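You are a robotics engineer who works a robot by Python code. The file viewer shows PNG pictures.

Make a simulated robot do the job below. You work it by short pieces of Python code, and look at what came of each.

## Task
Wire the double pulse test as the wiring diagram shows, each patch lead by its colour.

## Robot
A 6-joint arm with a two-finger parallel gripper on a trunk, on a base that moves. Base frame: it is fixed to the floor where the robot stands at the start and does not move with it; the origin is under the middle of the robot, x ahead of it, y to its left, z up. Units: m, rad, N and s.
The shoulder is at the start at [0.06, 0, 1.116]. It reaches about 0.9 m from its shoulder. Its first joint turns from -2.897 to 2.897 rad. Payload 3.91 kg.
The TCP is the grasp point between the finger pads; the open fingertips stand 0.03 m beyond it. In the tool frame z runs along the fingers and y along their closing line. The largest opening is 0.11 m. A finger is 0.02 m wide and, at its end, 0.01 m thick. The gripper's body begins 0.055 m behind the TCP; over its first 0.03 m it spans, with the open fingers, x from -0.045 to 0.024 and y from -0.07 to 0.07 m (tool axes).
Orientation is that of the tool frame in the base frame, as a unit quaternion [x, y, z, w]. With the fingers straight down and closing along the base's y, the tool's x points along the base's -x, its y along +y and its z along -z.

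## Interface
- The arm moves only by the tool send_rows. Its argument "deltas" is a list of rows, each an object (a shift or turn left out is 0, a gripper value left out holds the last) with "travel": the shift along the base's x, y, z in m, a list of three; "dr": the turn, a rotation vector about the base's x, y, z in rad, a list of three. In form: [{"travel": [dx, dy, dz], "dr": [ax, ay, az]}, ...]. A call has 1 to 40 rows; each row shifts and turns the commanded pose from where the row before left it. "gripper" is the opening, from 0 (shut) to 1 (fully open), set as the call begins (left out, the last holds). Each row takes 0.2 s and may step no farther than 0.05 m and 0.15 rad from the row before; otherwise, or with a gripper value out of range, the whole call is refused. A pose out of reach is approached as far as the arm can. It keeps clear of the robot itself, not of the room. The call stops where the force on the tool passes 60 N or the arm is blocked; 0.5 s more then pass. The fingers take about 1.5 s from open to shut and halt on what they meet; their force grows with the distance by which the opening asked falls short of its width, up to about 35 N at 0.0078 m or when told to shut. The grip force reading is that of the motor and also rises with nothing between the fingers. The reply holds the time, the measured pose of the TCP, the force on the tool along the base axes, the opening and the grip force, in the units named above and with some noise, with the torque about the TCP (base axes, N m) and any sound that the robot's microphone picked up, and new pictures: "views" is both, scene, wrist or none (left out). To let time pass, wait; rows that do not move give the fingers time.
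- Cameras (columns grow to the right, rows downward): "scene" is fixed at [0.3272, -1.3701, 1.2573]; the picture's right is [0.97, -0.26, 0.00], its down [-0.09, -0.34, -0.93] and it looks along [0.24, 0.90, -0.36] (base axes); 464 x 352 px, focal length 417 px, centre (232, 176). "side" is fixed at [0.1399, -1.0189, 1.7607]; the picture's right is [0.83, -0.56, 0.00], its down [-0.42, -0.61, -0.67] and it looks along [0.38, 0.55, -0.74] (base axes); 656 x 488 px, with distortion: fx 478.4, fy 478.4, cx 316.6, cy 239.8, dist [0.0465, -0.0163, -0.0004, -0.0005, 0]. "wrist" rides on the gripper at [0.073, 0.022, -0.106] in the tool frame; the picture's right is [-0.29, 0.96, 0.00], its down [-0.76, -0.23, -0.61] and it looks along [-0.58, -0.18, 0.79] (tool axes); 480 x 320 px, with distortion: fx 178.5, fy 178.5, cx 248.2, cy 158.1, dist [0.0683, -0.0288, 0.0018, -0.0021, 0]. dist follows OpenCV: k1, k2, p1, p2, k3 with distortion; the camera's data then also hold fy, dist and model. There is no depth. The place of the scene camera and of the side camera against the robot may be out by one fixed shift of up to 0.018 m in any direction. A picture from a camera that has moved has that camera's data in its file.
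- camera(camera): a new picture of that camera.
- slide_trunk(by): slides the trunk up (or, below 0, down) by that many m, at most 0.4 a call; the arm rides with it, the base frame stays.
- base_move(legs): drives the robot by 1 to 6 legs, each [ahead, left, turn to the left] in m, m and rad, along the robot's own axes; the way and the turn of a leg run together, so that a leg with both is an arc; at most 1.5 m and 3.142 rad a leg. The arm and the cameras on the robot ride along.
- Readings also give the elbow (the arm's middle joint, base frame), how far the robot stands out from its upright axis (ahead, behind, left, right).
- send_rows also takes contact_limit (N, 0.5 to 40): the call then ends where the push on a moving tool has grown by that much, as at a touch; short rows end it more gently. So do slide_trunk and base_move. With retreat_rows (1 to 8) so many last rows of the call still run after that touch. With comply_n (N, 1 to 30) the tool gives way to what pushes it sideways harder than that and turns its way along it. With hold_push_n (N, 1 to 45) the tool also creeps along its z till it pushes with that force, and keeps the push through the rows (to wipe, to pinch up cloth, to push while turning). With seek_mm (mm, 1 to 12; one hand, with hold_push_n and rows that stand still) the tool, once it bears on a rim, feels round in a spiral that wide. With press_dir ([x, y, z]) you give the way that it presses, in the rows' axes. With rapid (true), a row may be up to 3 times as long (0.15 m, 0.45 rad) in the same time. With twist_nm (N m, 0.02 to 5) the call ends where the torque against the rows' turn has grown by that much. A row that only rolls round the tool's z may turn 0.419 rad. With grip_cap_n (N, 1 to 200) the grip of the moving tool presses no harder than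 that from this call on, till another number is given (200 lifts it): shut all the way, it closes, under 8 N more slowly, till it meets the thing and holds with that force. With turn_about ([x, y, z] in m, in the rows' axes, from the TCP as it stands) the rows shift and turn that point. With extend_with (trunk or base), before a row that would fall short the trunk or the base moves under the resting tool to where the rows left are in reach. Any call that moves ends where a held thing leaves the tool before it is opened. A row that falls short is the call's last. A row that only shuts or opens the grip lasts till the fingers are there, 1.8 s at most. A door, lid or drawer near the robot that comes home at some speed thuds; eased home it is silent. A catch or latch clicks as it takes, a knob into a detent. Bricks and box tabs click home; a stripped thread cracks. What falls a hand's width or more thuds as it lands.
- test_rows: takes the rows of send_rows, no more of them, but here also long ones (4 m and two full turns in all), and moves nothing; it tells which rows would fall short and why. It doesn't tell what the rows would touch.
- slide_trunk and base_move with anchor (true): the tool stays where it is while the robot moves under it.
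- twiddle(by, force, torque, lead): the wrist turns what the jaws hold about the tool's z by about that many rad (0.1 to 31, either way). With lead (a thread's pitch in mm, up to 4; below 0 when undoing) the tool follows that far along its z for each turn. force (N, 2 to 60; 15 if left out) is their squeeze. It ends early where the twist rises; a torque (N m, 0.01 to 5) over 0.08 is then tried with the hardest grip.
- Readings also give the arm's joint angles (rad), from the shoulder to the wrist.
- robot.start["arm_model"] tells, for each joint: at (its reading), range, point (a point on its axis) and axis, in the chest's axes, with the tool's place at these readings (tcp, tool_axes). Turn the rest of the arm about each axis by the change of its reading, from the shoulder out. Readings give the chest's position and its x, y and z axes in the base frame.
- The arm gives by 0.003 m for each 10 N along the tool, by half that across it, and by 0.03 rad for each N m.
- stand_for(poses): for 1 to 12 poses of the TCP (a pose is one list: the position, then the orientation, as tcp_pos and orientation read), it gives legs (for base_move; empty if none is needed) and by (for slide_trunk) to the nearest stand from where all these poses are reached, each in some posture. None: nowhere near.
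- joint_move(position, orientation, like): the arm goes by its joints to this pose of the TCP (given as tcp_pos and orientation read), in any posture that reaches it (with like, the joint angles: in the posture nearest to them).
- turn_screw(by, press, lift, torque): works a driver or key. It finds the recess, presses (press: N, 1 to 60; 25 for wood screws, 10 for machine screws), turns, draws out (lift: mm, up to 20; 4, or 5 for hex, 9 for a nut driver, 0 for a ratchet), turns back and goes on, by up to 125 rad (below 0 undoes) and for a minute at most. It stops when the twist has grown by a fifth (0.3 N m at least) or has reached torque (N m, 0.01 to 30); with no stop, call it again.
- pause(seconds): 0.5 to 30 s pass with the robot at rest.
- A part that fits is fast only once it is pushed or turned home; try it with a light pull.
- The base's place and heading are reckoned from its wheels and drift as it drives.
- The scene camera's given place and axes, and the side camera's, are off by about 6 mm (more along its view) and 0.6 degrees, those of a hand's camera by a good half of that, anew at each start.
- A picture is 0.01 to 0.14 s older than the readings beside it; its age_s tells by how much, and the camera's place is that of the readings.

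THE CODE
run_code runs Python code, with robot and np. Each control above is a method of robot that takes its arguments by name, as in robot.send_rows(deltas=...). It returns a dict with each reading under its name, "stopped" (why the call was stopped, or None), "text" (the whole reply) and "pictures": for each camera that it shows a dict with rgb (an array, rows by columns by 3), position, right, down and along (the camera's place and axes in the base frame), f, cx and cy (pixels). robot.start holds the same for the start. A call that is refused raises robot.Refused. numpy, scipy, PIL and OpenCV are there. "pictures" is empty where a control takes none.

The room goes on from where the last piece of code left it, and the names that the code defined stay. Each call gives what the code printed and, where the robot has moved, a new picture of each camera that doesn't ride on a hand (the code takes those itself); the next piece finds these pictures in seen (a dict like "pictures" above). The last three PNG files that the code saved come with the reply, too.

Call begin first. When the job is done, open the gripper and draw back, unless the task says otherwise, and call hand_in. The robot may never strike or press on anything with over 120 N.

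Request:
begin()

```text
The code runs in /workdir/runs/start0.
time_s: 0.0
tcp_pos: [0.3925, 0.2366, 1.1968]
orientation: [0.0, 1.0, 0.0, 0.0]
contact_force: [0.0, 0.2, -0.1]
torque: [0.01, 0.0, 0.0]
opening: 0.1099
grip_force: 0.1
joint angles: [-0.62, 0.295, 0.0, 1.401, 0.0, 1.447, 0.62]
elbow: [0.1245, 0.0462, 1.4749]
trunk travel left (down, up): [-0.556, 0.034]
robot x, y, heading: [0.0006, 0.0003, 0.0]
stands out: [0.445, 0.296, 0.307, 0.296]
chest position: [0.0013, 0.0014, 1.1163]
chest axes: [[1.0, 0.0, -0.0004], [0.0, 1.0, -0.0009], [0.0004, 0.0009, 1.0]]
at 0 s; pictures: scene, side
```

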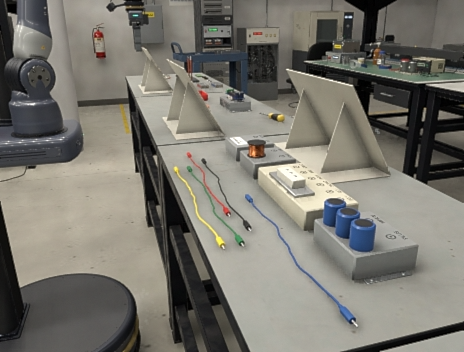

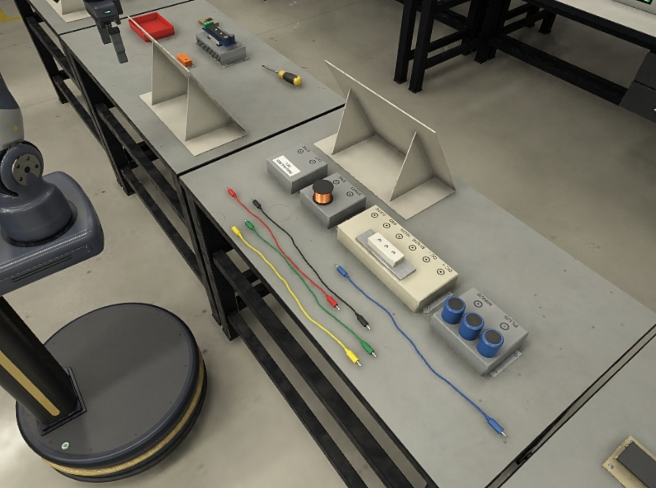

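```python
from PIL import Image
import cv2, json
print({k:(v if k not in('pictures',) else list(v)) for k,v in robot.start.items()})
P={}
for c in ['scene','side','wrist']:
    r=robot.camera(camera=c)
    p=r['pictures'][c]
    P[c]=p
    print({k:v for k,v in p.items() if k!='rgb'})
    Image.fromarray(p['rgb']).resize((p['rgb'].shape[1]*2,p['rgb'].shape[0]*2),Image.LANCZOS).save(c+'.png')
```

```text
{'stopped': None, 'text': 'time_s: 0.0\ntcp_pos: [0.3925, 0.2366, 1.1968]\norientation: [0.0, 1.0, 0.0, 0.0]\ncontact_force: [0.0, 0.2, -0.1]\ntorque: [0.01, 0.0, 0.0]\nopening: 0.1099\ngrip_force: 0.1\njoint angles: [-0.62, 0.295, 0.0, 1.401, 0.0, 1.447, 0.62]\nelbow: [0.1245, 0.0462, 1.4749]\ntrunk travel left (down, up): [-0.556, 0.034]\nrobot x, y, heading: [0.0006, 0.0003, 0.0]\nstands out: [0.445, 0.296, 0.307, 0.296]\nchest position: [0.0013, 0.0014, 1.1163]\nchest axes: [[1.0, 0.0, -0.0004], [0.0, 1.0, -0.0009], [0.0004, 0.0009, 1.0]]', 'time_s': 0.0, 'tcp_pos': [0.3925, 0.2366, 1.1968], 'orientation': [0.0, 1.0, 0.0, 0.0], 'contact_force': [0.0, 0.2, -0.1], 'torque': [0.01, 0.0, 0.0], 'opening': 0.1099, 'grip_force': 0.1, 'joint angles': [-0.62, 0.295, 0.0, 1.401, 0.0, 1.447, 0.62], 'elbow': [0.1245, 0.0462, 1.4749], 'trunk travel left (down, up)': [-0.556, 0.034], 'robot x, y, heading': [0.0006, 0.0003, 0.0], 'stands out': [0.445, 0.296, 0.307, 0.296], 'chest position': [0.0013, 0.0014, 1.1163], 'chest axes': [[1.0, 0.0, -0.0004], [0.0, 1.0, -0.0009], [0.0004, 0.0009, 1.0]], 'pictures': ['scene', 'wrist', 'side'], 'arm_model': {'at': [-0.61889, 0.29409, 0.0, 1.40115, 0.0, 1.44635, 0.61889], 'range': [[-2.86234, 2.86234], [-1.46608, 2.05949], [0.0, 0.0], [0.03491, 2.6529], [-2.86234, 2.86234], [-2.00713, 2.00713], [-3.00197, 3.00197]], 'point': [[0.0597, -0.0008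, -0.1654], [0.0596, -0.001, 0.0002], [0.0854, 0.0173, 0.1047], [0.122, 0.0433, 0.3573], [0.2059, 0.103, 0.3143], [0.3906, 0.2346, 0.2861], [0.3906, 0.2346, 0.2161]], 'axis': [[0.0004, 0.0009, -1.0], [-0.5802, 0.8145, 0.0005], [0.0, 0.0, 0.0], [-0.5802, 0.8145, 0.0005], [0.8083, 0.5758, -0.1233], [-0.5802, 0.8145, 0.0005], [0.0004, 0.0009, -1.0]], 'slides': [False, False, False, False, False, False, False], 'tcp': [0.3907, 0.2348, 0.0811], 'tool_axes': [[-1.0, 0.0, -0.0004], [0.0, 1.0, 0.0009], [0.0004, 0.0009, -1.0]]}}
{'position': array([ 0.3272, -1.3701,  1.2573]), 'right': array([ 0.9662, -0.2578,  0.    ]), 'down': array([-0.0915, -0.3431, -0.9348]), 'along': array([ 0.241 ,  0.9032, -0.3551]), 'f': 416.6, 'cx': 232.0, 'cy': 176.0, 'age_s': 0.027}
{'position': array([ 0.1399, -1.0189,  1.7607]), 'right': array([ 0.8264, -0.5631,  0.    ]), 'down': array([-0.4173, -0.6125, -0.6714]), 'along': array([ 0.378 ,  0.5548, -0.7411]), 'f': 478.4, 'cx': 316.6, 'cy': 239.8, 'fy': 478.4, 'dist': array([ 0.0465, -0.0163, -0.0004, -0.0005,  0.    ]), 'model': 'radial', 'age_s': 0.029}
{'position': array([0.3183, 0.2586, 1.3007]), 'right': array([ 2.906e-01,  9.569e-01, -5.000e-04]), 'down': array([ 0.7603, -0.2306,  0.6072]), 'along': array([ 0.581 , -0.1768, -0.7945]), 'f': 178.5, 'cx': 248.2, 'cy': 158.1, 'fy': 178.5, 'dist': array([ 0.0683, -0.0288,  0.0018, -0.0021,  0.    ]), 'model': 'radial', 'age_s': 0.042}
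at 0 s; pictures: scene.png, side.png, wrist.png
```

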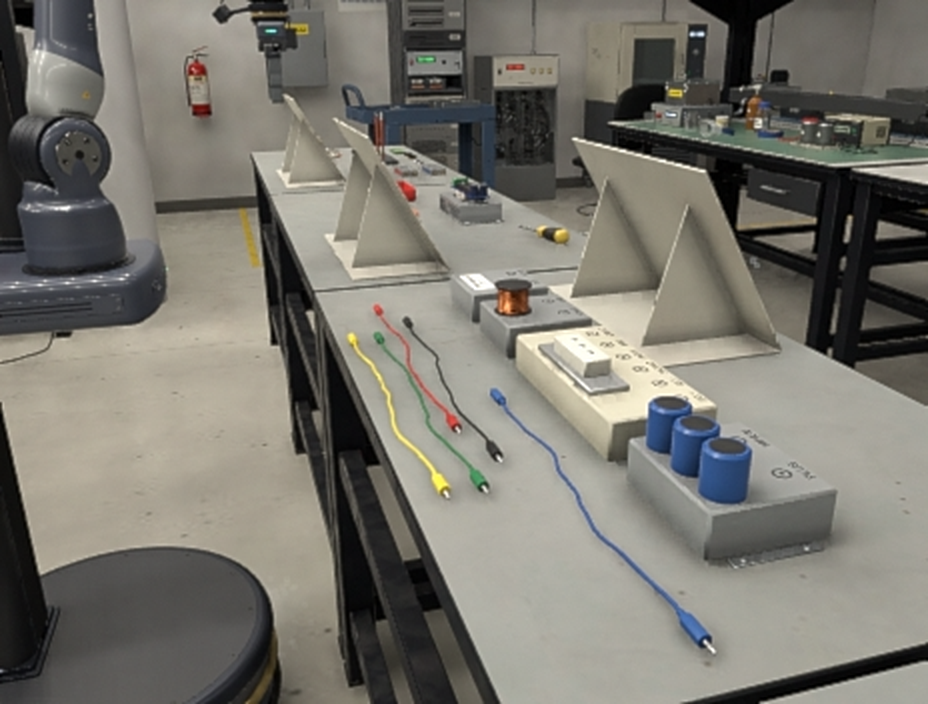

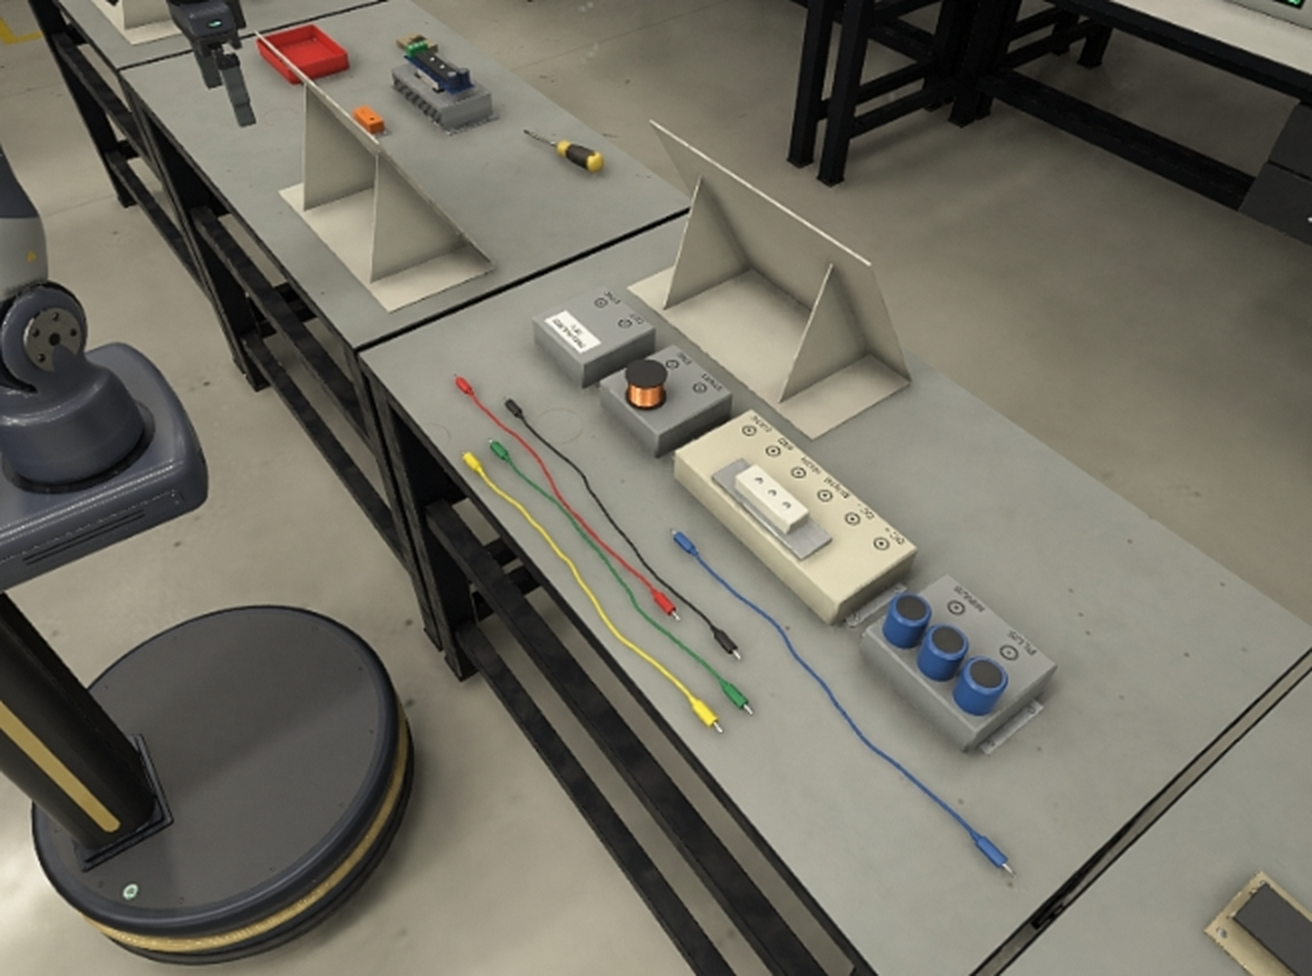

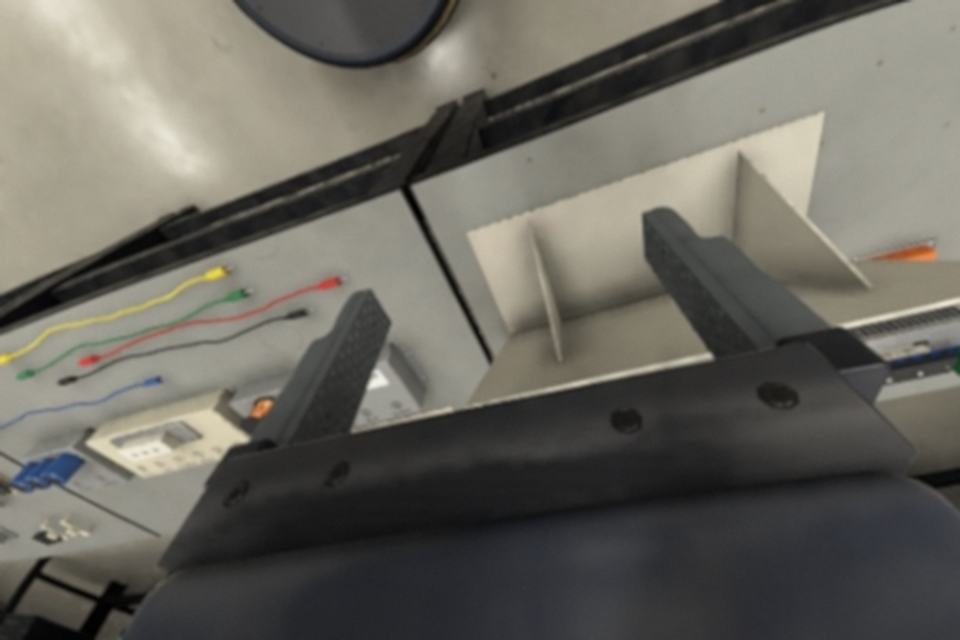

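```python
from scipy.spatial.transform import Rotation as Rot
np.set_printoptions(precision=4,suppress=True,linewidth=150)
def KD(p):
    K=np.array([[p['f'],0,p['cx']],[0,p.get('fy',p['f']),p['cy']],[0,0,1.]])
    return K,np.array(p.get('dist',np.zeros(5)),float)
def Rc(p): return np.array([p['right'],p['down'],p['along']],float)
def ray(p,uv):
    K,D=KD(p)
    n=cv2.undistortPointsIter(np.array([[uv]],float),K,D,None,None,(3,100,1e-9))[0,0]
    d=Rc(p).T@np.array([n[0],n[1],1]); return np.array(p['position']),d/np.linalg.norm(d)
def proj(p,X):
    K,D=KD(p); X=np.atleast_2d(X)
    Xc=(X-p['position'])@Rc(p).T
    uv,_=cv2.projectPoints(Xc,np.zeros(3),np.zeros(3),K,D); return uv[:,0]
def onz(p,uv,z):
    o,d=ray(p,uv); return o+d*(z-o[2])/d[2]
def tri(obs):
    A=np.zeros((3,3));b=np.zeros(3);rs=[]
    for p,uv in obs:
        o,d=ray(p,uv);M=np.eye(3)-np.outer(d,d);A+=M;b+=M@o;rs.append((M,o))
    X=np.linalg.solve(A,b); return X,np.array([np.linalg.norm(M@(X-o)) for M,o in rs])
pts={'blue tip':((714,652),(1011,874)),'yel tip':((449,497),(720,732)),'grn tip':((488,492),(751,713)),'red far':((378,310),(463,384)),'yel far':((353,340),(472,461)),
'board top near':((706,170),(870,265)),'board top far':((573,139),(651,121)),'board base':((780,349),(910,383)),'table corner':((316,292),(360,350)),'PLUS':((781,473),(1009,652)),'cap top':((727,446),(986,672)),'coil':((513,284),(646,373)),'dc-':((659,382),(852,518)),
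'b2 top near':((383,162),(382,150)),'b2 top far':((333,118),(255,31))}
for k,(a,b) in pts.items():
    print(k,*tri([(P['scene'],np.array(a)/2),(P['side'],np.array(b)/2)]))
import time
```

```text
blue tip [ 0.6281 -0.9412  0.834 ] [0.0033 0.0033]
yel tip [ 0.4938 -0.6701  0.8282] [0.0051 0.0051]
grn tip [ 0.5341 -0.6717  0.829 ] [0.0045 0.0045]
red far [ 0.5305 -0.0106  0.813 ] [0.0065 0.0065]
yel far [ 0.4672 -0.159   0.8162] [0.0064 0.0064]
board top near [ 0.9087 -0.3934  1.0921] [0.0043 0.0043]
board top far [0.9025 0.0485 1.0833] [0.0042 0.0042]
board base [ 1.0592 -0.3901  0.8278] [0.0061 0.0061]
table corner [0.44   0.156  0.8041] [0.0066 0.0066]
PLUS [ 0.7835 -0.7881  0.8784] [0.0023 0.0023]
cap top [ 0.7136 -0.8026  0.923 ] [0.0017 0.0017]
coil [ 0.7023 -0.2309  0.9088] [0.0048 0.0048]
dc- [ 0.7786 -0.5554  0.8746] [0.0036 0.0036]
b2 top near [0.5972 0.312  1.0161] [0.0113 0.0113]
b2 top far [0.5457 0.6726 1.0728] [0.0074 0.0074]
at 0 s; pictures: none, as the robot has not moved
```

```python
AM=robot.start['arm_model']
def fk_chest(q):
    T=np.eye(4); pts=[]
    for i in range(7):
        a=np.array(AM['axis'][i]);p=np.array(AM['point'][i])
        pts.append((T@np.r_[p,1])[:3])
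        if np.linalg.norm(a)<.5: continue
        R=Rot.from_rotvec(a/np.linalg.norm(a)*(q[i]-AM['at'][i])).as_matrix()
        M=np.eye(4);M[:3,:3]=R;M[:3,3]=p-R@p;T=T@M
    return (T@np.r_[AM['tcp'],1])[:3],T[:3,:3]@np.array(AM['tool_axes']).T,np.array(pts)
print(fk_chest(np.zeros(7)))
S={'r':robot.start}
def upd(r):
    S['r']=r; return r
def pose():
    r=S['r']; return np.array(r['tcp_pos']),Rot.from_quat(r['orientation'])
def brief(r=None):
    r=r or S['r']
    print('t',r['time_s'],'pos',r['tcp_pos'],'q',r['orientation'],'F',r['contact_force'],'T',r['torque'],'open',r['opening'],'gf',r['grip_force'],'stop',r['stopped'])
def save(p,name,s=2,box=None):
    im=Image.fromarray(p['rgb'] if isinstance(p,dict) else p)
    if box: im=im.crop(box)
    im.resize((int(im.width*s),int(im.height*s)),Image.BICUBIC).save(name+'.png')
def cam(c='wrist'):
    r=robot.camera(camera=c); p=r['pictures'][c]; 
    return p
r=upd(robot.base_move(legs=[[0,-0.25,0]]))
print(r['text'])
p=cam(); save(p,'w'); print(r['pictures']['scene']['position'])
print(robot.camera(camera='wrist').keys())
```

```text
(array([ 0.0593, -0.0017,  0.9052]), array([[ 1.    , -0.0001, -0.0004],
       [ 0.0001,  1.    , -0.0009],
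       [ 0.0004,  0.0009,  1.    ]]), array([[ 0.0597, -0.0008, -0.1654],
       [ 0.0596, -0.001 ,  0.0002],
       [ 0.0596, -0.0011,  0.1094],
       [ 0.0295, -0.0012,  0.3642],
       [ 0.0594, -0.0014,  0.4717],
       [ 0.0593, -0.0016,  0.7002],
       [ 0.0594, -0.0017,  0.7702]]))
time_s: 1.9
tcp_pos: [0.3934, -0.0211, 1.1971]
orientation: [0.004, 1.0, -0.001, 0.0]
contact_force: [0.1, -0.2, -0.3]
torque: [-0.01, 0.01, 0.01]
opening: 0.1099
grip_force: 0.0
joint angles: [-0.618, 0.295, 0.0, 1.4, 0.0, 1.447, 0.618]
elbow: [0.1209, -0.2114, 1.4756]
trunk travel left (down, up): [-0.556, 0.034]
robot x, y, heading: [-0.0039, -0.2568, -0.009]
stands out: [0.446, 0.296, 0.308, 0.296]
chest position: [-0.0009, -0.2543, 1.1173]
chest axes: [[1.0, -0.0085, -0.0004], [0.0085, 1.0, -0.0013], [0.0004, 0.0013, 1.0]]
[ 0.3272 -1.3701  1.2573]
dict_keys(['stopped', 'text', 'taken', 'pictures'])
at 2 s; pictures: scene, side, w.png
```

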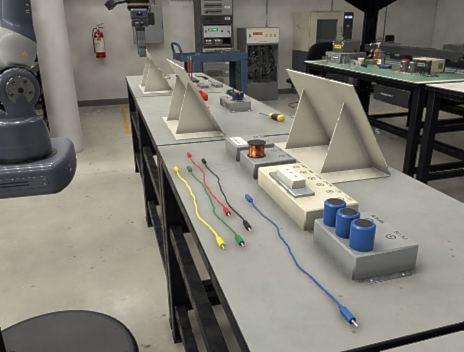

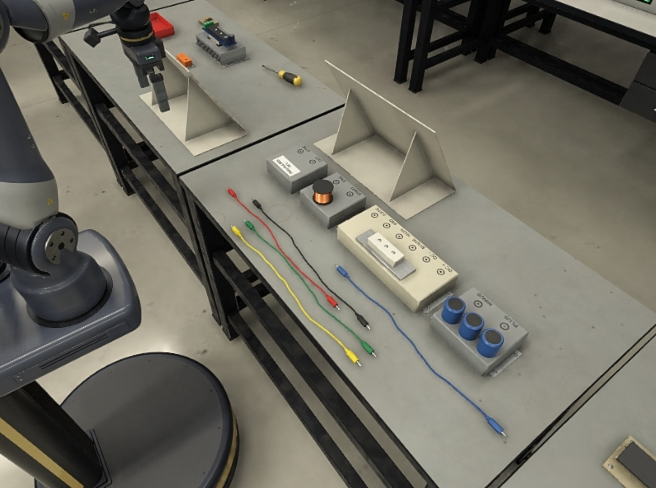

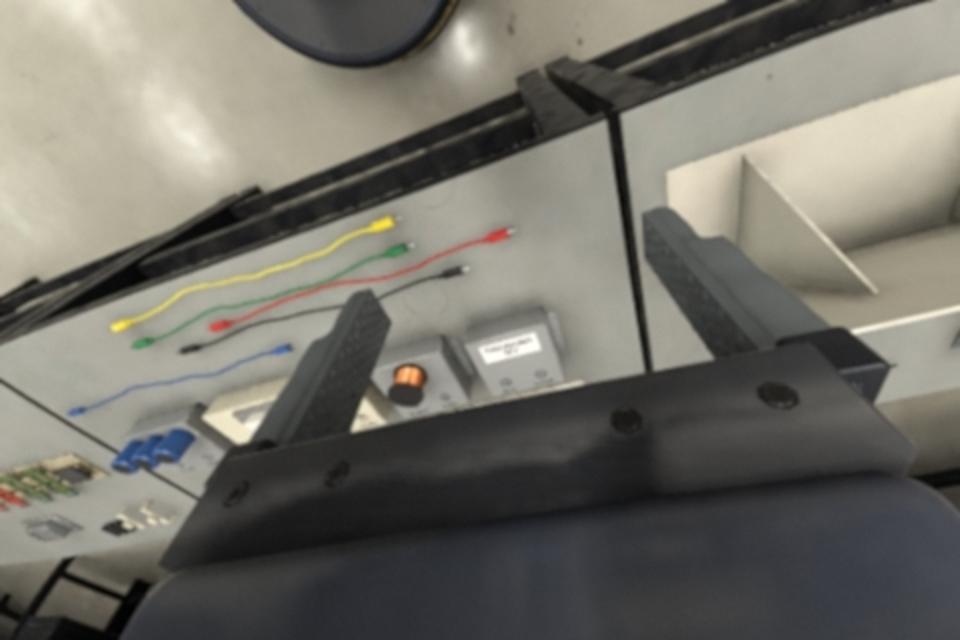

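```python
print(robot.camera(camera='wrist')['text'])
for uv,uv2 in [((609,112),(360,350)),((498,236),(463,384)),((383,224),(472,461)),((120,326),(706,715)),((407,394),(646,373))]:
    print(tri([(p,np.array(uv)/2),(P['side'],np.array(uv2)/2)]))
print(tri([(p,np.array((609,112))/2),(P['wrist'],np.array((404,188))/2)]))
print(tri([(p,np.array((498,236))/2),(P['wrist'],np.array((329,284))/2)]))
print(tri([(p,np.array((383,224))/2),(P['wrist'],np.array((215,273))/2)]))
for uv in [(609,112),(400,192),(200,268),(2,343)]: print(onz(p,np.array(uv)/2,0.82))
```

```text
taken
(array([0.4194, 0.0978, 0.8495]), array([0.0002, 0.0002]))
(array([ 0.5108, -0.0595,  0.8595]), array([0.0057, 0.0057]))
(array([ 0.4525, -0.1968,  0.8573]), array([0.0057, 0.0057]))
(array([ 0.4851, -0.6568,  0.8564]), array([0.0069, 0.0069]))
(array([ 0.6823, -0.2565,  0.939 ]), array([0.0046, 0.0046]))
(array([0.4256, 0.1016, 0.8329]), array([0.0023, 0.0023]))
(array([ 0.5219, -0.0613,  0.8469]), array([0.0007, 0.0007]))
(array([ 0.4608, -0.2024,  0.8466]), array([0.0009, 0.0009]))
[0.4261 0.1042 0.82  ]
[ 0.4366 -0.1711  0.82  ]
[ 0.455  -0.5063  0.82  ]
[ 0.4729 -0.9481  0.82  ]
at 2 s; pictures: none, as the robot has not moved
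```

```python
from scipy.optimize import least_squares
RNG=np.array(AM['range'])
def chest():
    r=S['r']; return np.array(r['chest position']),np.array(r['chest axes']).T
def fk(q,ch=None):
    c,Rch=ch or chest(); p_,R_,pts=fk_chest(q); return c+Rch@p_,Rch@R_,c+pts@Rch.T
IDX=[0,1,3,4,5,6]
def ik(pos,R,q0=None,ch=None):
    q0=np.array(S['r']['joint angles'] if q0 is None else q0,float)
    Rm=R.as_matrix() if isinstance(R,Rot) else R
    def f(x):
        q=np.zeros(7);q[IDX]=x;p_,R_,_=fk(q,ch)
        return np.r_[p_-pos,0.3*Rot.from_matrix(R_@Rm.T).as_rotvec()]
    s=least_squares(f,np.clip(q0[IDX],RNG[IDX,0]+1e-3,RNG[IDX,1]-1e-3),bounds=(RNG[IDX,0],RNG[IDX,1]))
    q=np.zeros(7);q[IDX]=s.x;return q,np.linalg.norm(s.fun)
def mkrows(p0,R0,p1,R1,step=0.035,astep=0.11):
    d=np.array(p1)-p0; w=(R1*R0.inv()).as_rotvec()
    n=max(1,int(np.ceil(max(np.linalg.norm(d)/step,np.linalg.norm(w)/astep))))
    return [{'travel':(d/n).tolist(),'dr':(w/n).tolist()} for _ in range(n)]
def send(rows,**kw):
    for i in range(0,len(rows),40):
        r=upd(robot.send_rows(deltas=rows[i:i+40],**kw))
        if r['stopped']: print('STOPPED',r['stopped']); break
    return r
def go(p1,R1=None,step=0.035,astep=0.11,test=False,**kw):
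    p0,R0=pose(); R1=R0 if R1 is None else R1
    rows=mkrows(p0,R0,p1,R1,step,astep)
    if test: return robot.test_rows(deltas=rows[:40])['text']
    return send(rows,**kw)
RD=Rot.from_quat([0,1,0,0])
def Rx(a): return Rot.from_rotvec([np.radians(a),0,0])
def Ry(a): return Rot.from_rotvec([0,np.radians(a),0])
def Rz(a): return Rot.from_rotvec([0,0,np.radians(a)])
VIEWS={}
def shot(name,s=2,n=1):
    ps=[cam() for _ in range(n)]
    p=ps[-1]; p['tcp']=pose(); p['r']=S['r']; 
    if n>1: p['rgb']=np.mean([x['rgb'].astype(float) for x in ps],0).round().astype(np.uint8)
    VIEWS[name]=p
    if s: save(p,name,s)
    return p
upd(robot.base_move(legs=[[0.09,0,0]],contact_limit=10)); print(S['r']['text'])
print(go([0.68,-0.25,1.15],Rz(17)*RD,test=True))
```

```text
time_s: 4.3
tcp_pos: [0.4801, -0.0224, 1.1966]
orientation: [0.004, 1.0, -0.001, 0.0]
contact_force: [0.1, -0.9, -0.4]
torque: [-0.01, -0.04, 0.0]
opening: 0.1099
grip_force: 0.1
joint angles: [-0.62, 0.295, 0.0, 1.4, 0.0, 1.447, 0.62]
elbow: [0.2097, -0.2131, 1.4731]
trunk travel left (down, up): [-0.556, 0.034]
robot x, y, heading: [0.0854, -0.2587, -0.009]
stands out: [0.446, 0.296, 0.307, 0.296]
chest position: [0.0872, -0.2557, 1.1171]
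chest axes: [[1.0, -0.008, -0.0003], [0.008, 1.0, -0.0009], [0.0003, 0.0009, 1.0]]
every row is in reach
at 4 s; pictures: scene, side
```

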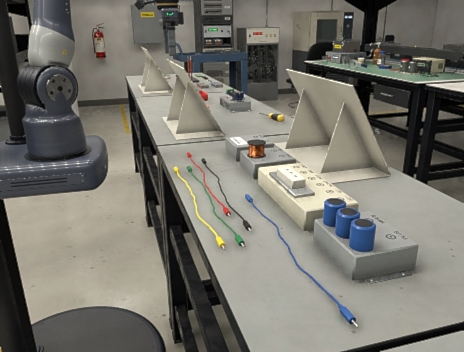

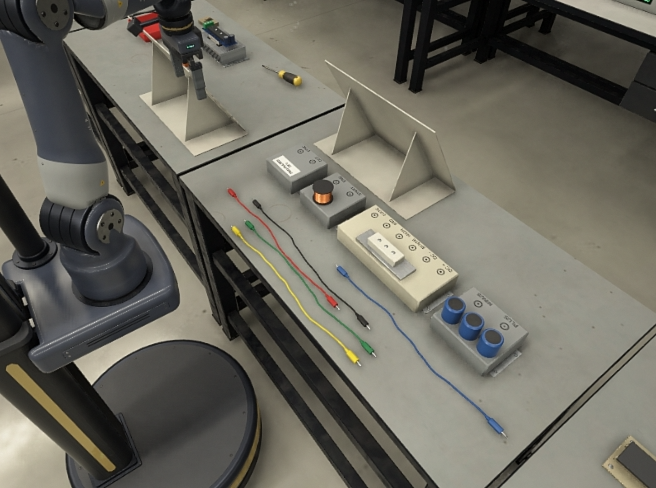

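```python
go([0.68,-0.2,1.17],Rz(17)*RD); brief(); shot('a1',n=3)
go([0.72,-0.45,1.06],Rz(17)*RD); brief(); shot('a2',n=3)
go([0.72,-0.22,1.03],Rz(17)*RD); brief(); shot('a3',n=3)
```

```text
t 7.0 pos [0.68, -0.2017, 1.1705] q [-0.147, 0.989, 0.001, 0.001] F [-0.1, 0.5, -0.8] T [0.0, 0.0, 0.0] open 0.1099 gf 0.0 stop None
t 9.2 pos [0.721, -0.4491, 1.0621] q [-0.147, 0.989, -0.001, -0.002] F [-0.6, -0.5, -0.7] T [0.01, -0.03, 0.02] open 0.1099 gf 0.1 stop None
t 11.1 pos [0.721, -0.2198, 1.0299] q [-0.148, 0.989, -0.004, -0.001] F [0.1, -0.6, 0.6] T [-0.02, 0.04, 0.0] open 0.1099 gf 0.1 stop None
at 11 s; pictures: scene, side, a1.png, a2.png, a3.png
```

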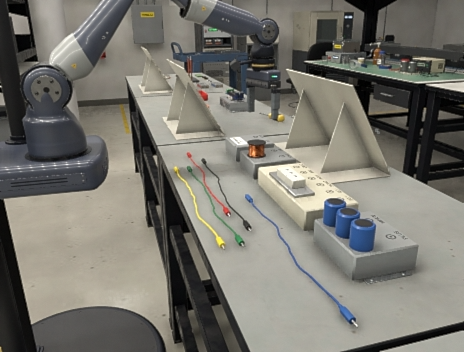

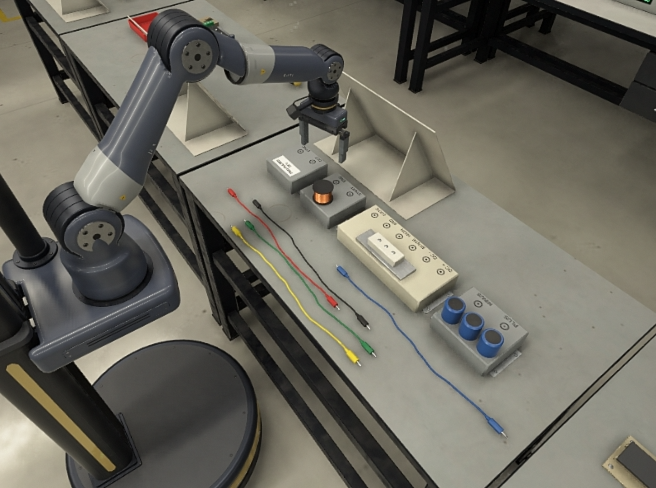

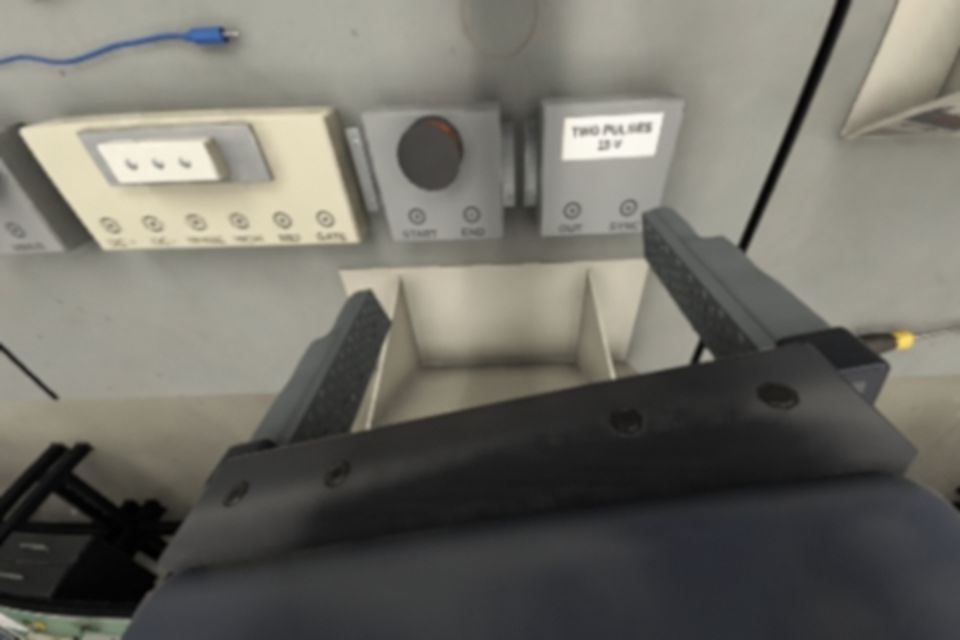

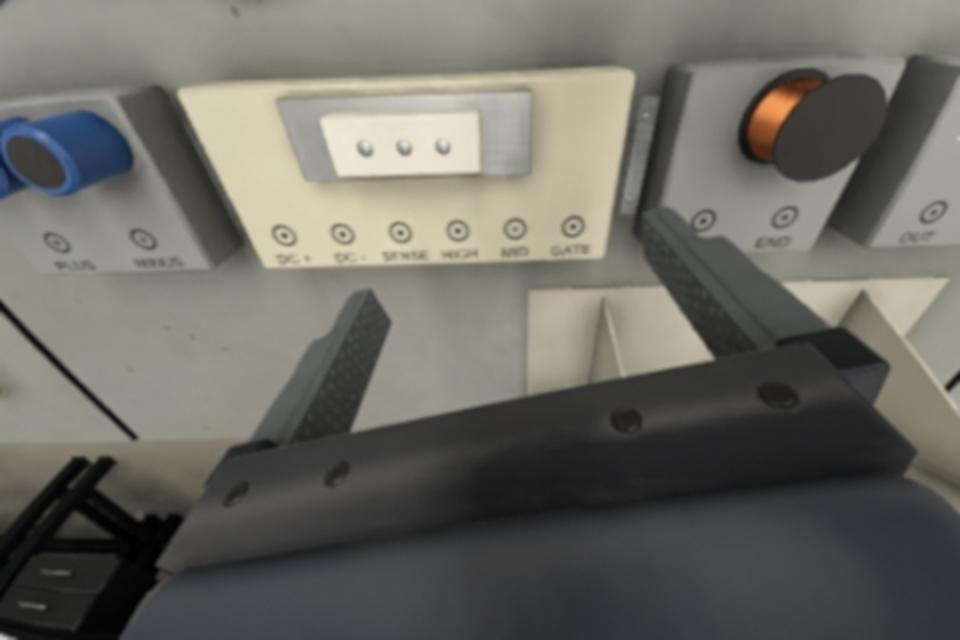

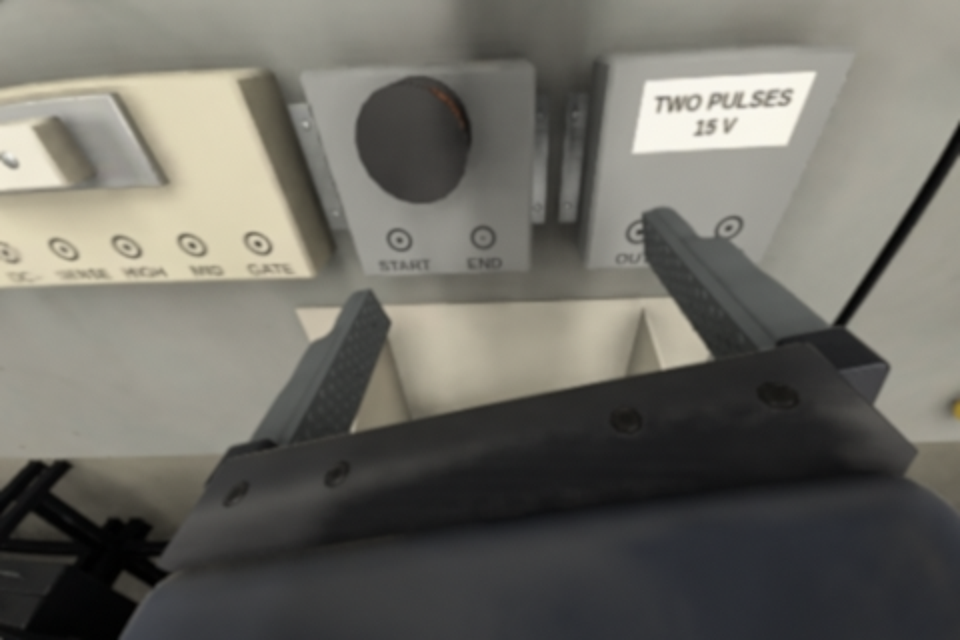

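```python
V=VIEWS
def T2(*obs): return tri([(V[k] if isinstance(k,str) else k,(np.array(uv,float)+0.5)/2-0.5) for k,uv in obs])
print('GATE',*T2(('a1',(324,218)),('a2',(573,226)),('a3',(257,243))))
print('MID',*T2(('a1',(282,219)),('a2',(514,229)),('a3',(191,244))))
print('END',*T2(('a1',(472,214)),('a2',(785,217)),('a3',(482,237))))
print('START',*T2(('a1',(417,216)),('a2',(704,220)),('a3',(399,239))))
print('DC+',*T2(('a1',(110,225)),('a2',(284,235))))
print('base corner',*T2(('a1',(340,270)),('a2',(528,290)),('a3',(296,308))))
print('base corner2',*T2(('a1',(650,259)),('a2',(948,278))))
print('rib',*T2(('a1',(588,268)),('a2',(864,291)),('a3',(643,308))))
print(*tri([(P['scene'],np.array((592,333))/2),(P['side'],np.array((628,288))/2)]))
for k,uv in [('basecorner near',(812,439)),('basecorner far',(628,288)),('board base',(910,383))]: print(k,onz(P['side'],np.array(uv)/2,0.825))
print(S['r']['text'])
```

```text
GATE [ 0.7604 -0.3904  0.8953] [0.0004 0.0011 0.0009]
MID [ 0.763  -0.4371  0.8936] [0.0009 0.0006 0.0009]
END [ 0.754  -0.2298  0.8955] [0.0012 0.0012 0.0013]
START [ 0.7563 -0.2897  0.8955] [0.0011 0.0014 0.0008]
DC+ [ 0.7722 -0.6242  0.89  ] [0.0009 0.0009]
base corner [ 0.855  -0.4173  0.8435] [0.0014 0.0015 0.0014]
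base corner2 [0.8361 0.004  0.8465] [0.0007 0.0007]
rib [ 0.8484 -0.0782  0.851 ] [0.0009 0.0003 0.0009]
[1.0303 0.2603 0.6242] [0.0295 0.0295]
basecorner near [ 0.8619 -0.3944  0.825 ]
basecorner far [0.8443 0.0298 0.825 ]
board base [ 1.0541 -0.3881  0.825 ]
time_s: 11.1
tcp_pos: [0.721, -0.2198, 1.0299]
orientation: [-0.148, 0.989, -0.004, -0.001]
contact_force: [0.1, -0.6, 0.6]
torque: [-0.02, 0.04, 0.0]
opening: 0.1099
grip_force: 0.1
joint angles: [-0.075, 0.89, 0.0, 0.998, -0.005, 1.253, -0.229]
elbow: [0.4106, -0.2378, 1.3685]
joints allow a turn about the tool's z of: [3.142, -2.618]
trunk travel left (down, up): [-0.556, 0.034]
robot x, y, heading: [0.0854, -0.2587, -0.009]
stands out: [0.681, 0.296, 0.296, 0.296]
chest position: [0.0885, -0.2554, 1.1167]
chest axes: [[1.0, -0.0081, -0.0011], [0.0081, 1.0, -0.0006], [0.0011, 0.0005, 1.0]]
at 11 s; pictures: none, as the robot has not moved
```

```python
# hand camera in tool frame from reported data
pw=P['wrist']; p0=np.array(robot.start['tcp_pos']); R0=Rot.from_quat(robot.start['orientation']).as_matrix()
CAMP=np.array([0.073,0.022,-0.106]); CAMR=Rc(pw)@R0   # rows right,down,along in tool axes
print(R0.T@(pw['position']-p0),CAMR)
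def camat(pos,Rm):
    Rm=Rm.as_matrix() if isinstance(Rm,Rot) else Rm
    M=CAMR@Rm.T
    return dict(position=pos+Rm@CAMP,right=M[0],down=M[1],along=M[2],f=pw['f'],fy=pw['fy'],cx=pw['cx'],cy=pw['cy'],dist=pw['dist'])
mask=np.zeros((320,480),np.uint8)
cv2.fillPoly(mask,[(np.array([(120,640),(162,560),(228,450),(255,440),(310,345),(365,288),(392,320),(350,432),(715,358),(642,250),(645,210),(668,207),(730,238),(840,330),(890,365),(880,405),(916,455),(960,500),(960,640)])/2).astype(np.int32)],1)
BT0=np.array([0.90,-0.415,1.112]);BT1=np.array([0.882,0.005,1.112]);BB0=np.array([1.047,-0.409,0.845])
bu=BT1-BT0;bv=BB0-BT0;bn=np.cross(bu,bv);bn/=np.linalg.norm(bn);bn*=np.sign(bn[0]);print(bn,np.linalg.norm(bu),np.linalg.norm(bv))
def dboard(X):
    a=np.clip((X-BT0)@bu/(bu@bu),0,1);b=np.clip((X-BT0)@bv/(bv@bv),0,1)
    return np.linalg.norm(X-(BT0+a[:,None]*bu+b[:,None]*bv),axis=1)
def box(x,y,z,n=(3,5,3)): return np.array([[a,b,c] for a in np.linspace(*x,n[0]) for b in np.linspace(*y,n[1]) for c in np.linspace(*z,n[2])])
HAND=np.vstack([box((-.01,.01),(.055,.075),(-.055,.03),(2,2,5)),box((-.01,.01),(-.075,-.055),(-.055,.03),(2,2,5)),box((-.045,.03),(-.075,.075),(-.11,-.055)),box((.05,.1),(0,.05),(-.14,-.09),(2,2,2))])
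def clearance(q,ch):
    p_,R_,pts=fk(q,ch)
    d1=dboard(p_+HAND@R_.T).min()
    segs=np.vstack([np.linspace(pts[3],pts[5],10),np.linspace(pts[5],p_-R_[:,2]*0.1,4)])
    return min(d1,dboard(segs).min()-0.05)
def projf(c,X):
    Xc=(X-c['position'])@Rc(c).T; z=np.maximum(Xc[:,2],1e-3); x=Xc[:,:2]/z[:,None]; r2=np.minimum((x**2).sum(1),2.6)
    return x*(1+.0683*r2-.0288*r2**2)[:,None]*178.5+[248.2,158.1],Xc[:,2]
GA,GB=np.meshgrid(np.linspace(.05,.95,9),np.linspace(.05,.95,7));GA=GA.ravel();GB=GB.ravel()
G=BT0+GA[:,None]*bu+GB[:,None]*bv
def quality(q,ch):
    p_,R_,_=fk(q,ch);c=camat(p_,R_)
    if (c['position']-BT0)@bn<0.01: return np.zeros(len(G))
    uv,z=projf(c,G);uu,_=projf(c,G+bu/np.linalg.norm(bu)*1e-3);vv,_=projf(c,G+bv/np.linalg.norm(bv)*1e-3)
    J=np.stack([uu-uv,vv-uv],2);s=np.linalg.svd(J,compute_uv=False)[:,1]
    ok=(z>0.02)&(uv[:,0]>3)&(uv[:,0]<477)&(uv[:,1]>3)&(uv[:,1]<317)
    ok[ok]&=mask[uv[ok,1].astype(int),uv[ok,0].astype(int)]==0
    return s*ok
c0,Rch0=chest()
rng=np.random.default_rng(0)
def search(w,dx=0.0,iters=1500,x0=None):
    lo=np.array([-.5,.6,.15,-2.8,-1.95,-2.95,-.1]);hi=np.array([.5,1.7,1.2,2.8,1.95,2.95,.03])
    def ev(x):
        q=np.zeros(7);q[IDX]=x[:6];ch=(c0+[dx,0,x[6]],Rch0)
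        cl=clearance(q,ch)
        return (np.sqrt(quality(q,ch))*w).sum()/w.sum()-10*max(0,0.035-cl)
    xs=lo+(hi-lo)*rng.random((iters//3,7)); sc=np.array([ev(x) for x in xs]); x=xs[sc.argmax()];b=sc.max()
    for i in range(iters):
        y=np.clip(x+rng.normal(size=7)*(hi-lo)*rng.choice([.1,.03,.01]),lo,hi);e=ev(y)
        if e>=b:x,b=y,e
    return x,b
t=time.time()
for k in range(3):
    x,b=search(np.ones(len(G)),iters=1000)
    q=np.zeros(7);q[IDX]=x[:6];ch=(c0+[0,0,x[6]],Rch0);p_,R_,_=fk(q,ch)
    print(x,b,p_,R_[:,2],camat(p_,R_)['position'],time.time()-t);print(quality(q,ch).reshape(7,9).round(2))
```

```text
[ 0.0742  0.022  -0.1039] [[-0.2906  0.9569  0.0005]
 [-0.7603 -0.2306 -0.6072]
 [-0.581  -0.1768  0.7945]]
[0.875  0.0375 0.4826] 0.4203855373344806 0.3048507831710459
[-0.1435  1.0178  0.4832 -0.1775  1.3382  2.95    0.03  ] 0.457906723846817 [ 0.8386 -0.1984  1.164 ] [ 0.3166 -0.1298 -0.9396] [ 0.8773 -0.1794  1.2872] 1.3444671630859375
[[0.3  0.34 0.38 0.42 0.45 0.47 0.48 0.47 0.42]
 [0.24 0.26 0.29 0.31 0.33 0.35 0.35 0.34 0.32]
 [0.19 0.21 0.23 0.24 0.25 0.26 0.26 0.26 0.25]
 [0.16 0.17 0.18 0.19 0.2  0.21 0.21 0.21 0.2 ]
 [0.13 0.14 0.15 0.16 0.16 0.17 0.17 0.17 0.16]
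 [0.11 0.12 0.12 0.13 0.13 0.14 0.14 0.14 0.13]
 [0.1  0.1  0.1  0.11 0.11 0.11 0.11 0.11 0.11]]
[ 0.15    1.1636  0.2166 -2.8    -1.3574 -0.9648  0.0189] 0.4323010978785021 [ 0.8859 -0.3066  1.164 ] [ 0.4286  0.2634 -0.8643] [ 0.8982 -0.3028  1.2939] 2.616858959197998
[[0.4  0.42 0.43 0.43 0.41 0.39 0.35 0.31 0.28]
 [0.29 0.3  0.31 0.31 0.3  0.28 0.27 0.25 0.22]
 [0.22 0.23 0.23 0.23 0.22 0.22 0.21 0.19 0.18]
 [0.17 0.18 0.18 0.18 0.18 0.17 0.16 0.16 0.15]
 [0.14 0.14 0.14 0.14 0.14 0.14 0.13 0.13 0.12]
 [0.11 0.12 0.12 0.12 0.12 0.11 0.11 0.11 0.1 ]
 [0.09 0.1  0.1  0.1  0.1  0.09 0.09 0.09 0.09]]
[-0.175   1.1129  0.2083  2.8    -1.5663 -0.1636 -0.0197] 0.4719976278014234 [ 0.8448 -0.2092  1.1515] [ 0.2888 -0.2906 -0.9122] [ 0.8871 -0.1754  1.2703] 3.785034656524658
[[0.3  0.35 0.41 0.48 0.54 0.6  0.63 0.62 0.  ]
 [0.24 0.28 0.32 0.36 0.39 0.42 0.45 0.44 0.  ]
 [0.2  0.22 0.25 0.27 0.3  0.32 0.33 0.33 0.3 ]
 [0.17 0.18 0.2  0.22 0.23 0.25 0.25 0.25 0.24]
 [0.14 0.15 0.16 0.18 0.19 0.2  0.2  0.2  0.19]
 [0.12 0.13 0.14 0.15 0.15 0.16 0.16 0.16 0.16]
 [0.1  0.11 0.12 0.12 0.13 0.13 0.13 0.13 0.13]]
at 11 s; pictures: none, as the robot has not moved
```

```python
go([0.68,-0.2,1.2]); upd(robot.slide_trunk(by=0.03)); brief()
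def goq(q1,n=None,**kw):
    q0=np.array(S['r']['joint angles']); q1=np.array(q1,float)
    n=n or max(2,int(np.ceil(np.abs(q1-q0).max()/0.09)))
    pp,RR=pose(); rows=[]
    p_0,R_0,_=fk(q0); dp=pp-p_0
    for s in np.linspace(0,1,n+1)[1:]:
        p_,R_,_=fk(q0+s*(q1-q0)); p_=p_+dp*(1-s); R_=Rot.from_matrix(R_)
        rows+=mkrows(pp,RR,p_,R_,0.045,0.14); pp,RR=p_,R_
    return send(rows,**kw)
q=np.array(S['r']['joint angles']); q[6]=2.85
goq(q); brief(); print(S['r']['joint angles'], S['r']['chest position'])
qt=np.array([-0.14,0.85,0,0.55,-0.17,1.38,2.9])
print(fk(qt)[0],clearance(qt,chest()))
goq(qt,contact_limit=8); brief(); shot('d1',n=3)
```

```text
t 14.0 pos [0.6764, -0.2003, 1.2305] q [-0.148, 0.989, 0.0, -0.001] F [0.0, -0.5, 0.2] T [-0.03, 0.02, -0.01] open 0.1099 gf 0.0 stop None
t 21.2 pos [0.6778, -0.2048, 1.2319] q [0.98, 0.199, -0.003, 0.0] F [0.3, -0.5, 0.5] T [-0.01, 0.01, 0.02] open 0.1099 gf 0.0 stop None
[-0.106, 0.648, 0.0, 0.885, -0.002, 1.613, 2.841] [0.0886, -0.2566, 1.1467]
[ 0.8088 -0.2048  1.2479] 0.12472447797678224
t 27.1 pos [0.8078, -0.1992, 1.2489] q [0.963, 0.185, 0.173, 0.095] F [0.0, -0.5, 0.1] T [0.0, 0.05, -0.03] open 0.1099 gf 0.1 stop None
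at 27 s; pictures: scene, side, d1.png
```

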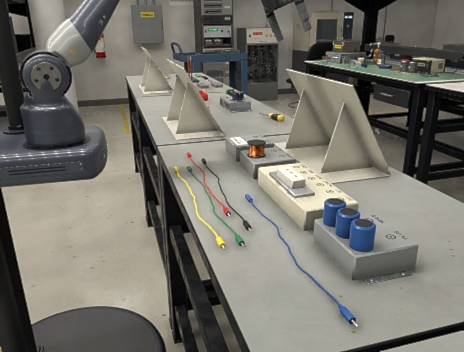

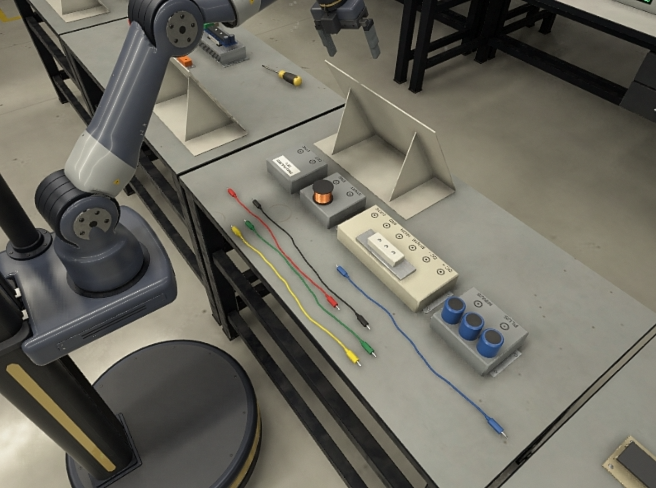

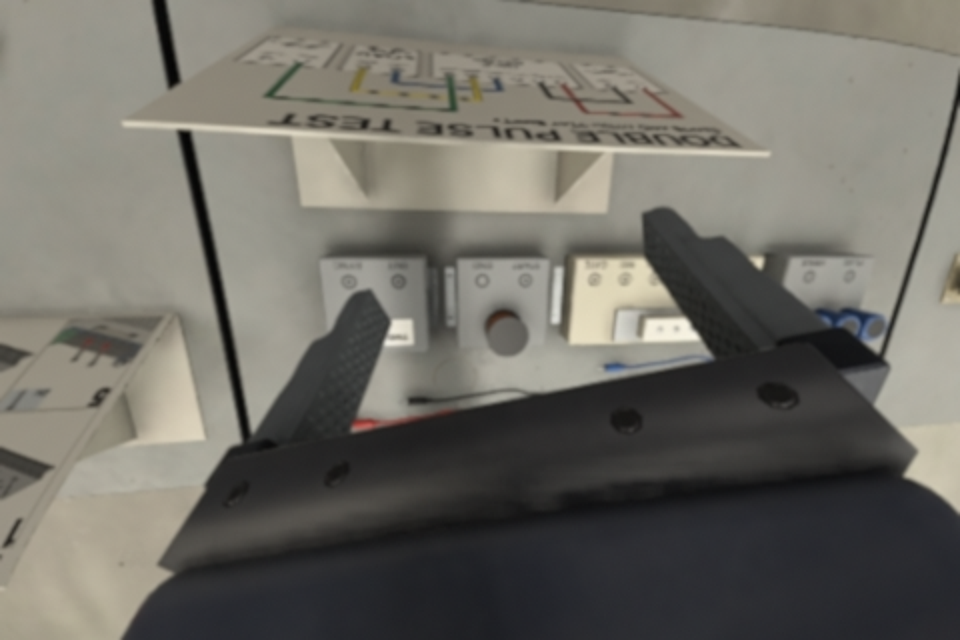

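```python
print(proj(V['d1'],np.array([BT0,BT1,BB0,BB0+bu]))*2)
qt=np.array([-0.14,1.02,0,0.22,-0.17,1.42,2.9])
print(fk(qt)[0],clearance(qt,chest()),camat(*fk(qt)[:2])['position'])
goq(qt,contact_limit=8); brief(); shot('d2',n=3); print(S['r']['joint angles'])
```

```text
[[766.8579 142.4827]
 [102.9345 109.5378]
 [617.9958  55.5699]
 [269.3804  24.133 ]]
[ 0.8628 -0.1978  1.2641] 0.10967205767224057 [ 0.8794 -0.1797  1.3924]
t 29.8 pos [0.8639, -0.2006, 1.2629] q [0.952, 0.17, 0.235, 0.096] F [0.5, 0.3, 0.2] T [-0.01, 0.03, 0.0] open 0.1099 gf 0.0 stop None
[-0.131, 1.005, 0.0, 0.25, -0.162, 1.398, 2.899]
at 30 s; pictures: scene, side, d2.png
```

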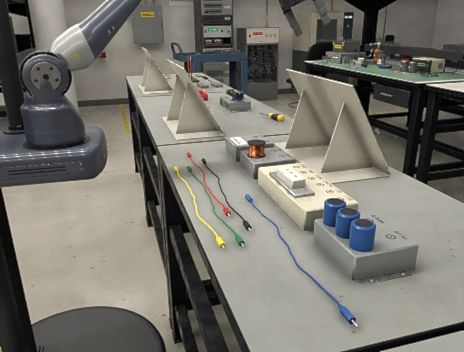

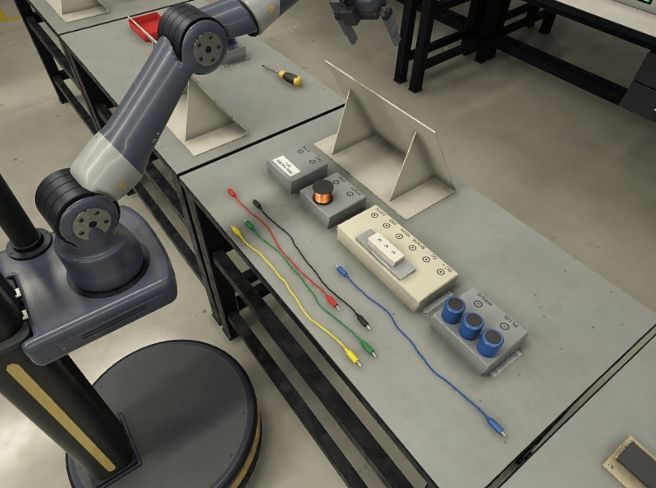

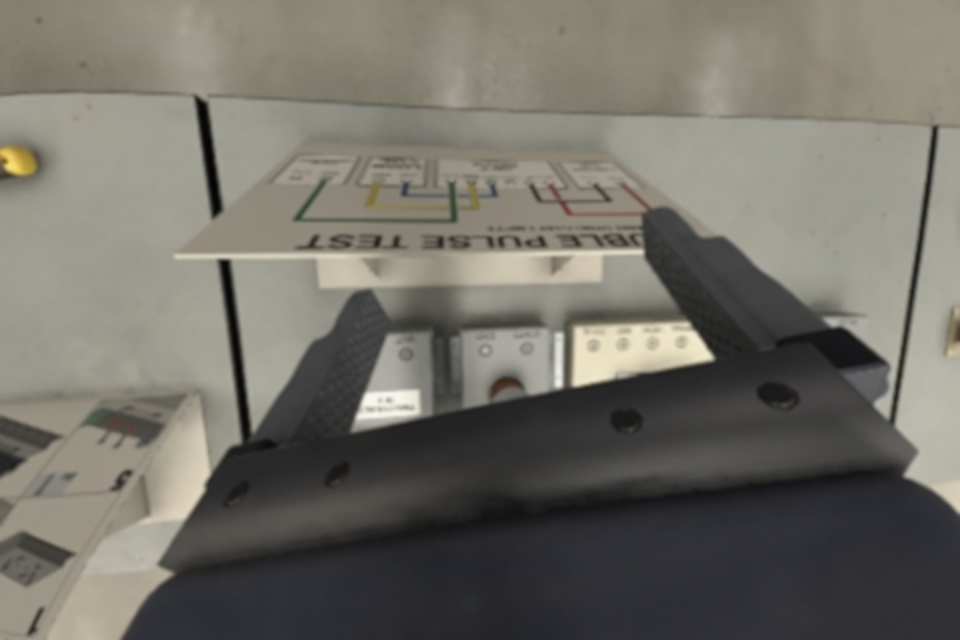

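```python
print(T2(('d1',(124,124)),('d2',(175,257))))
for z in (1.10,1.11): print(onz(V['d1'],np.array((124,124))/2,z),onz(V['d1'],np.array((769,153))/2,z),onz(V['d2'],np.array((175,257))/2,z))
print(onz(V['d2'],np.array((306,143))/2,.846),onz(V['d2'],np.array((611,148))/2,.846))
BT0=np.array([0.893,-0.417,1.108]);BT1=np.array([0.876,0.003,1.108]);BB0=np.array([1.043,-0.411,0.846])
bu=BT1-BT0;bv=BB0-BT0;bn=np.cross(bu,bv);bn/=np.linalg.norm(bn);bn*=np.sign(bn[0])
def rect(p,ppm=2500):
    a,b=np.meshgrid(np.linspace(-.02,1.02,int(.42*ppm)),np.linspace(-.02,1.02,int(.3*ppm)))
    X=BT0+a.reshape(-1,1)*bu+b.reshape(-1,1)*bv
    uv,_=projf(p,X);uv=uv.astype(np.float32).reshape(*a.shape,2)
    return cv2.remap(p['rgb'],uv[...,0],uv[...,1],cv2.INTER_CUBIC)
c0,Rch0=chest()
def search2(w,x0,cl0=0.035,iters=1500):
    lo=np.array([-.5,.6,.12,-2.8,-1.95,-2.95,-.1]);hi=np.array([.5,1.7,1.2,2.8,1.95,2.95,.0])
    def ev(x):
        q=np.zeros(7);q[IDX]=x[:6];ch=(c0+[0,0,x[6]],Rch0)
        return (np.sqrt(quality(q,ch))*w).sum()/w.sum()-10*max(0,cl0-clearance(q,ch))
    x=np.array(x0);b=ev(x)
    for i in range(iters):
        y=np.clip(x+rng.normal(size=7)*(hi-lo)*rng.choice([.03,.01,.003]),lo,hi);e=ev(y)
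        if e>=b:x,b=y,e
    return x,b
G=BT0+GA[:,None]*bu+GB[:,None]*bv
x,b=search2(((GB>.3)&(GB<.8))*1.,[-0.14,1.1,0.3,-0.17,1.38,2.9,0],iters=3000)
q=np.zeros(7);q[IDX]=x[:6];ch=(c0+[0,0,x[6]],Rch0);p_,R_,_=fk(q,ch)
print(x,b,p_,R_[:,2],camat(p_,R_)['position']);print(quality(q,ch).reshape(7,9).round(2))
save(rect(V['d2']),'r',1)
```

```text
(array([ 0.8761, -0.0013,  1.108 ]), array([0., 0.]))
[0.877  0.0039 1.1   ] [ 0.8957 -0.43    1.1   ] [0.8757 0.0036 1.1   ]
[ 0.8756 -0.0028  1.11  ] [ 0.8937 -0.4207  1.11  ] [ 0.8758 -0.0029  1.11  ]
[1.0265 0.0015 0.846 ] [ 1.0492 -0.424   0.846 ]
[-0.1005  1.1298  0.2884 -0.2132  1.5208  2.9248 -0.0001] 0.5383512516700464 [ 0.8432 -0.2371  1.1538] [ 0.2157 -0.1919 -0.9574] [ 0.8947 -0.2148  1.2716]
[[0.44 0.5  0.56 0.61 0.66 0.68 0.68 0.62 0.  ]
 [0.36 0.4  0.43 0.47 0.49 0.51 0.51 0.48 0.  ]
 [0.29 0.32 0.35 0.37 0.38 0.39 0.39 0.38 0.32]
 [0.24 0.26 0.28 0.29 0.31 0.31 0.31 0.3  0.27]
 [0.2  0.22 0.23 0.24 0.25 0.25 0.25 0.24 0.22]
 [0.   0.   0.   0.   0.   0.   0.   0.   0.  ]
 [0.   0.   0.   0.   0.   0.   0.   0.   0.  ]]
at 30 s; pictures: r.png
```

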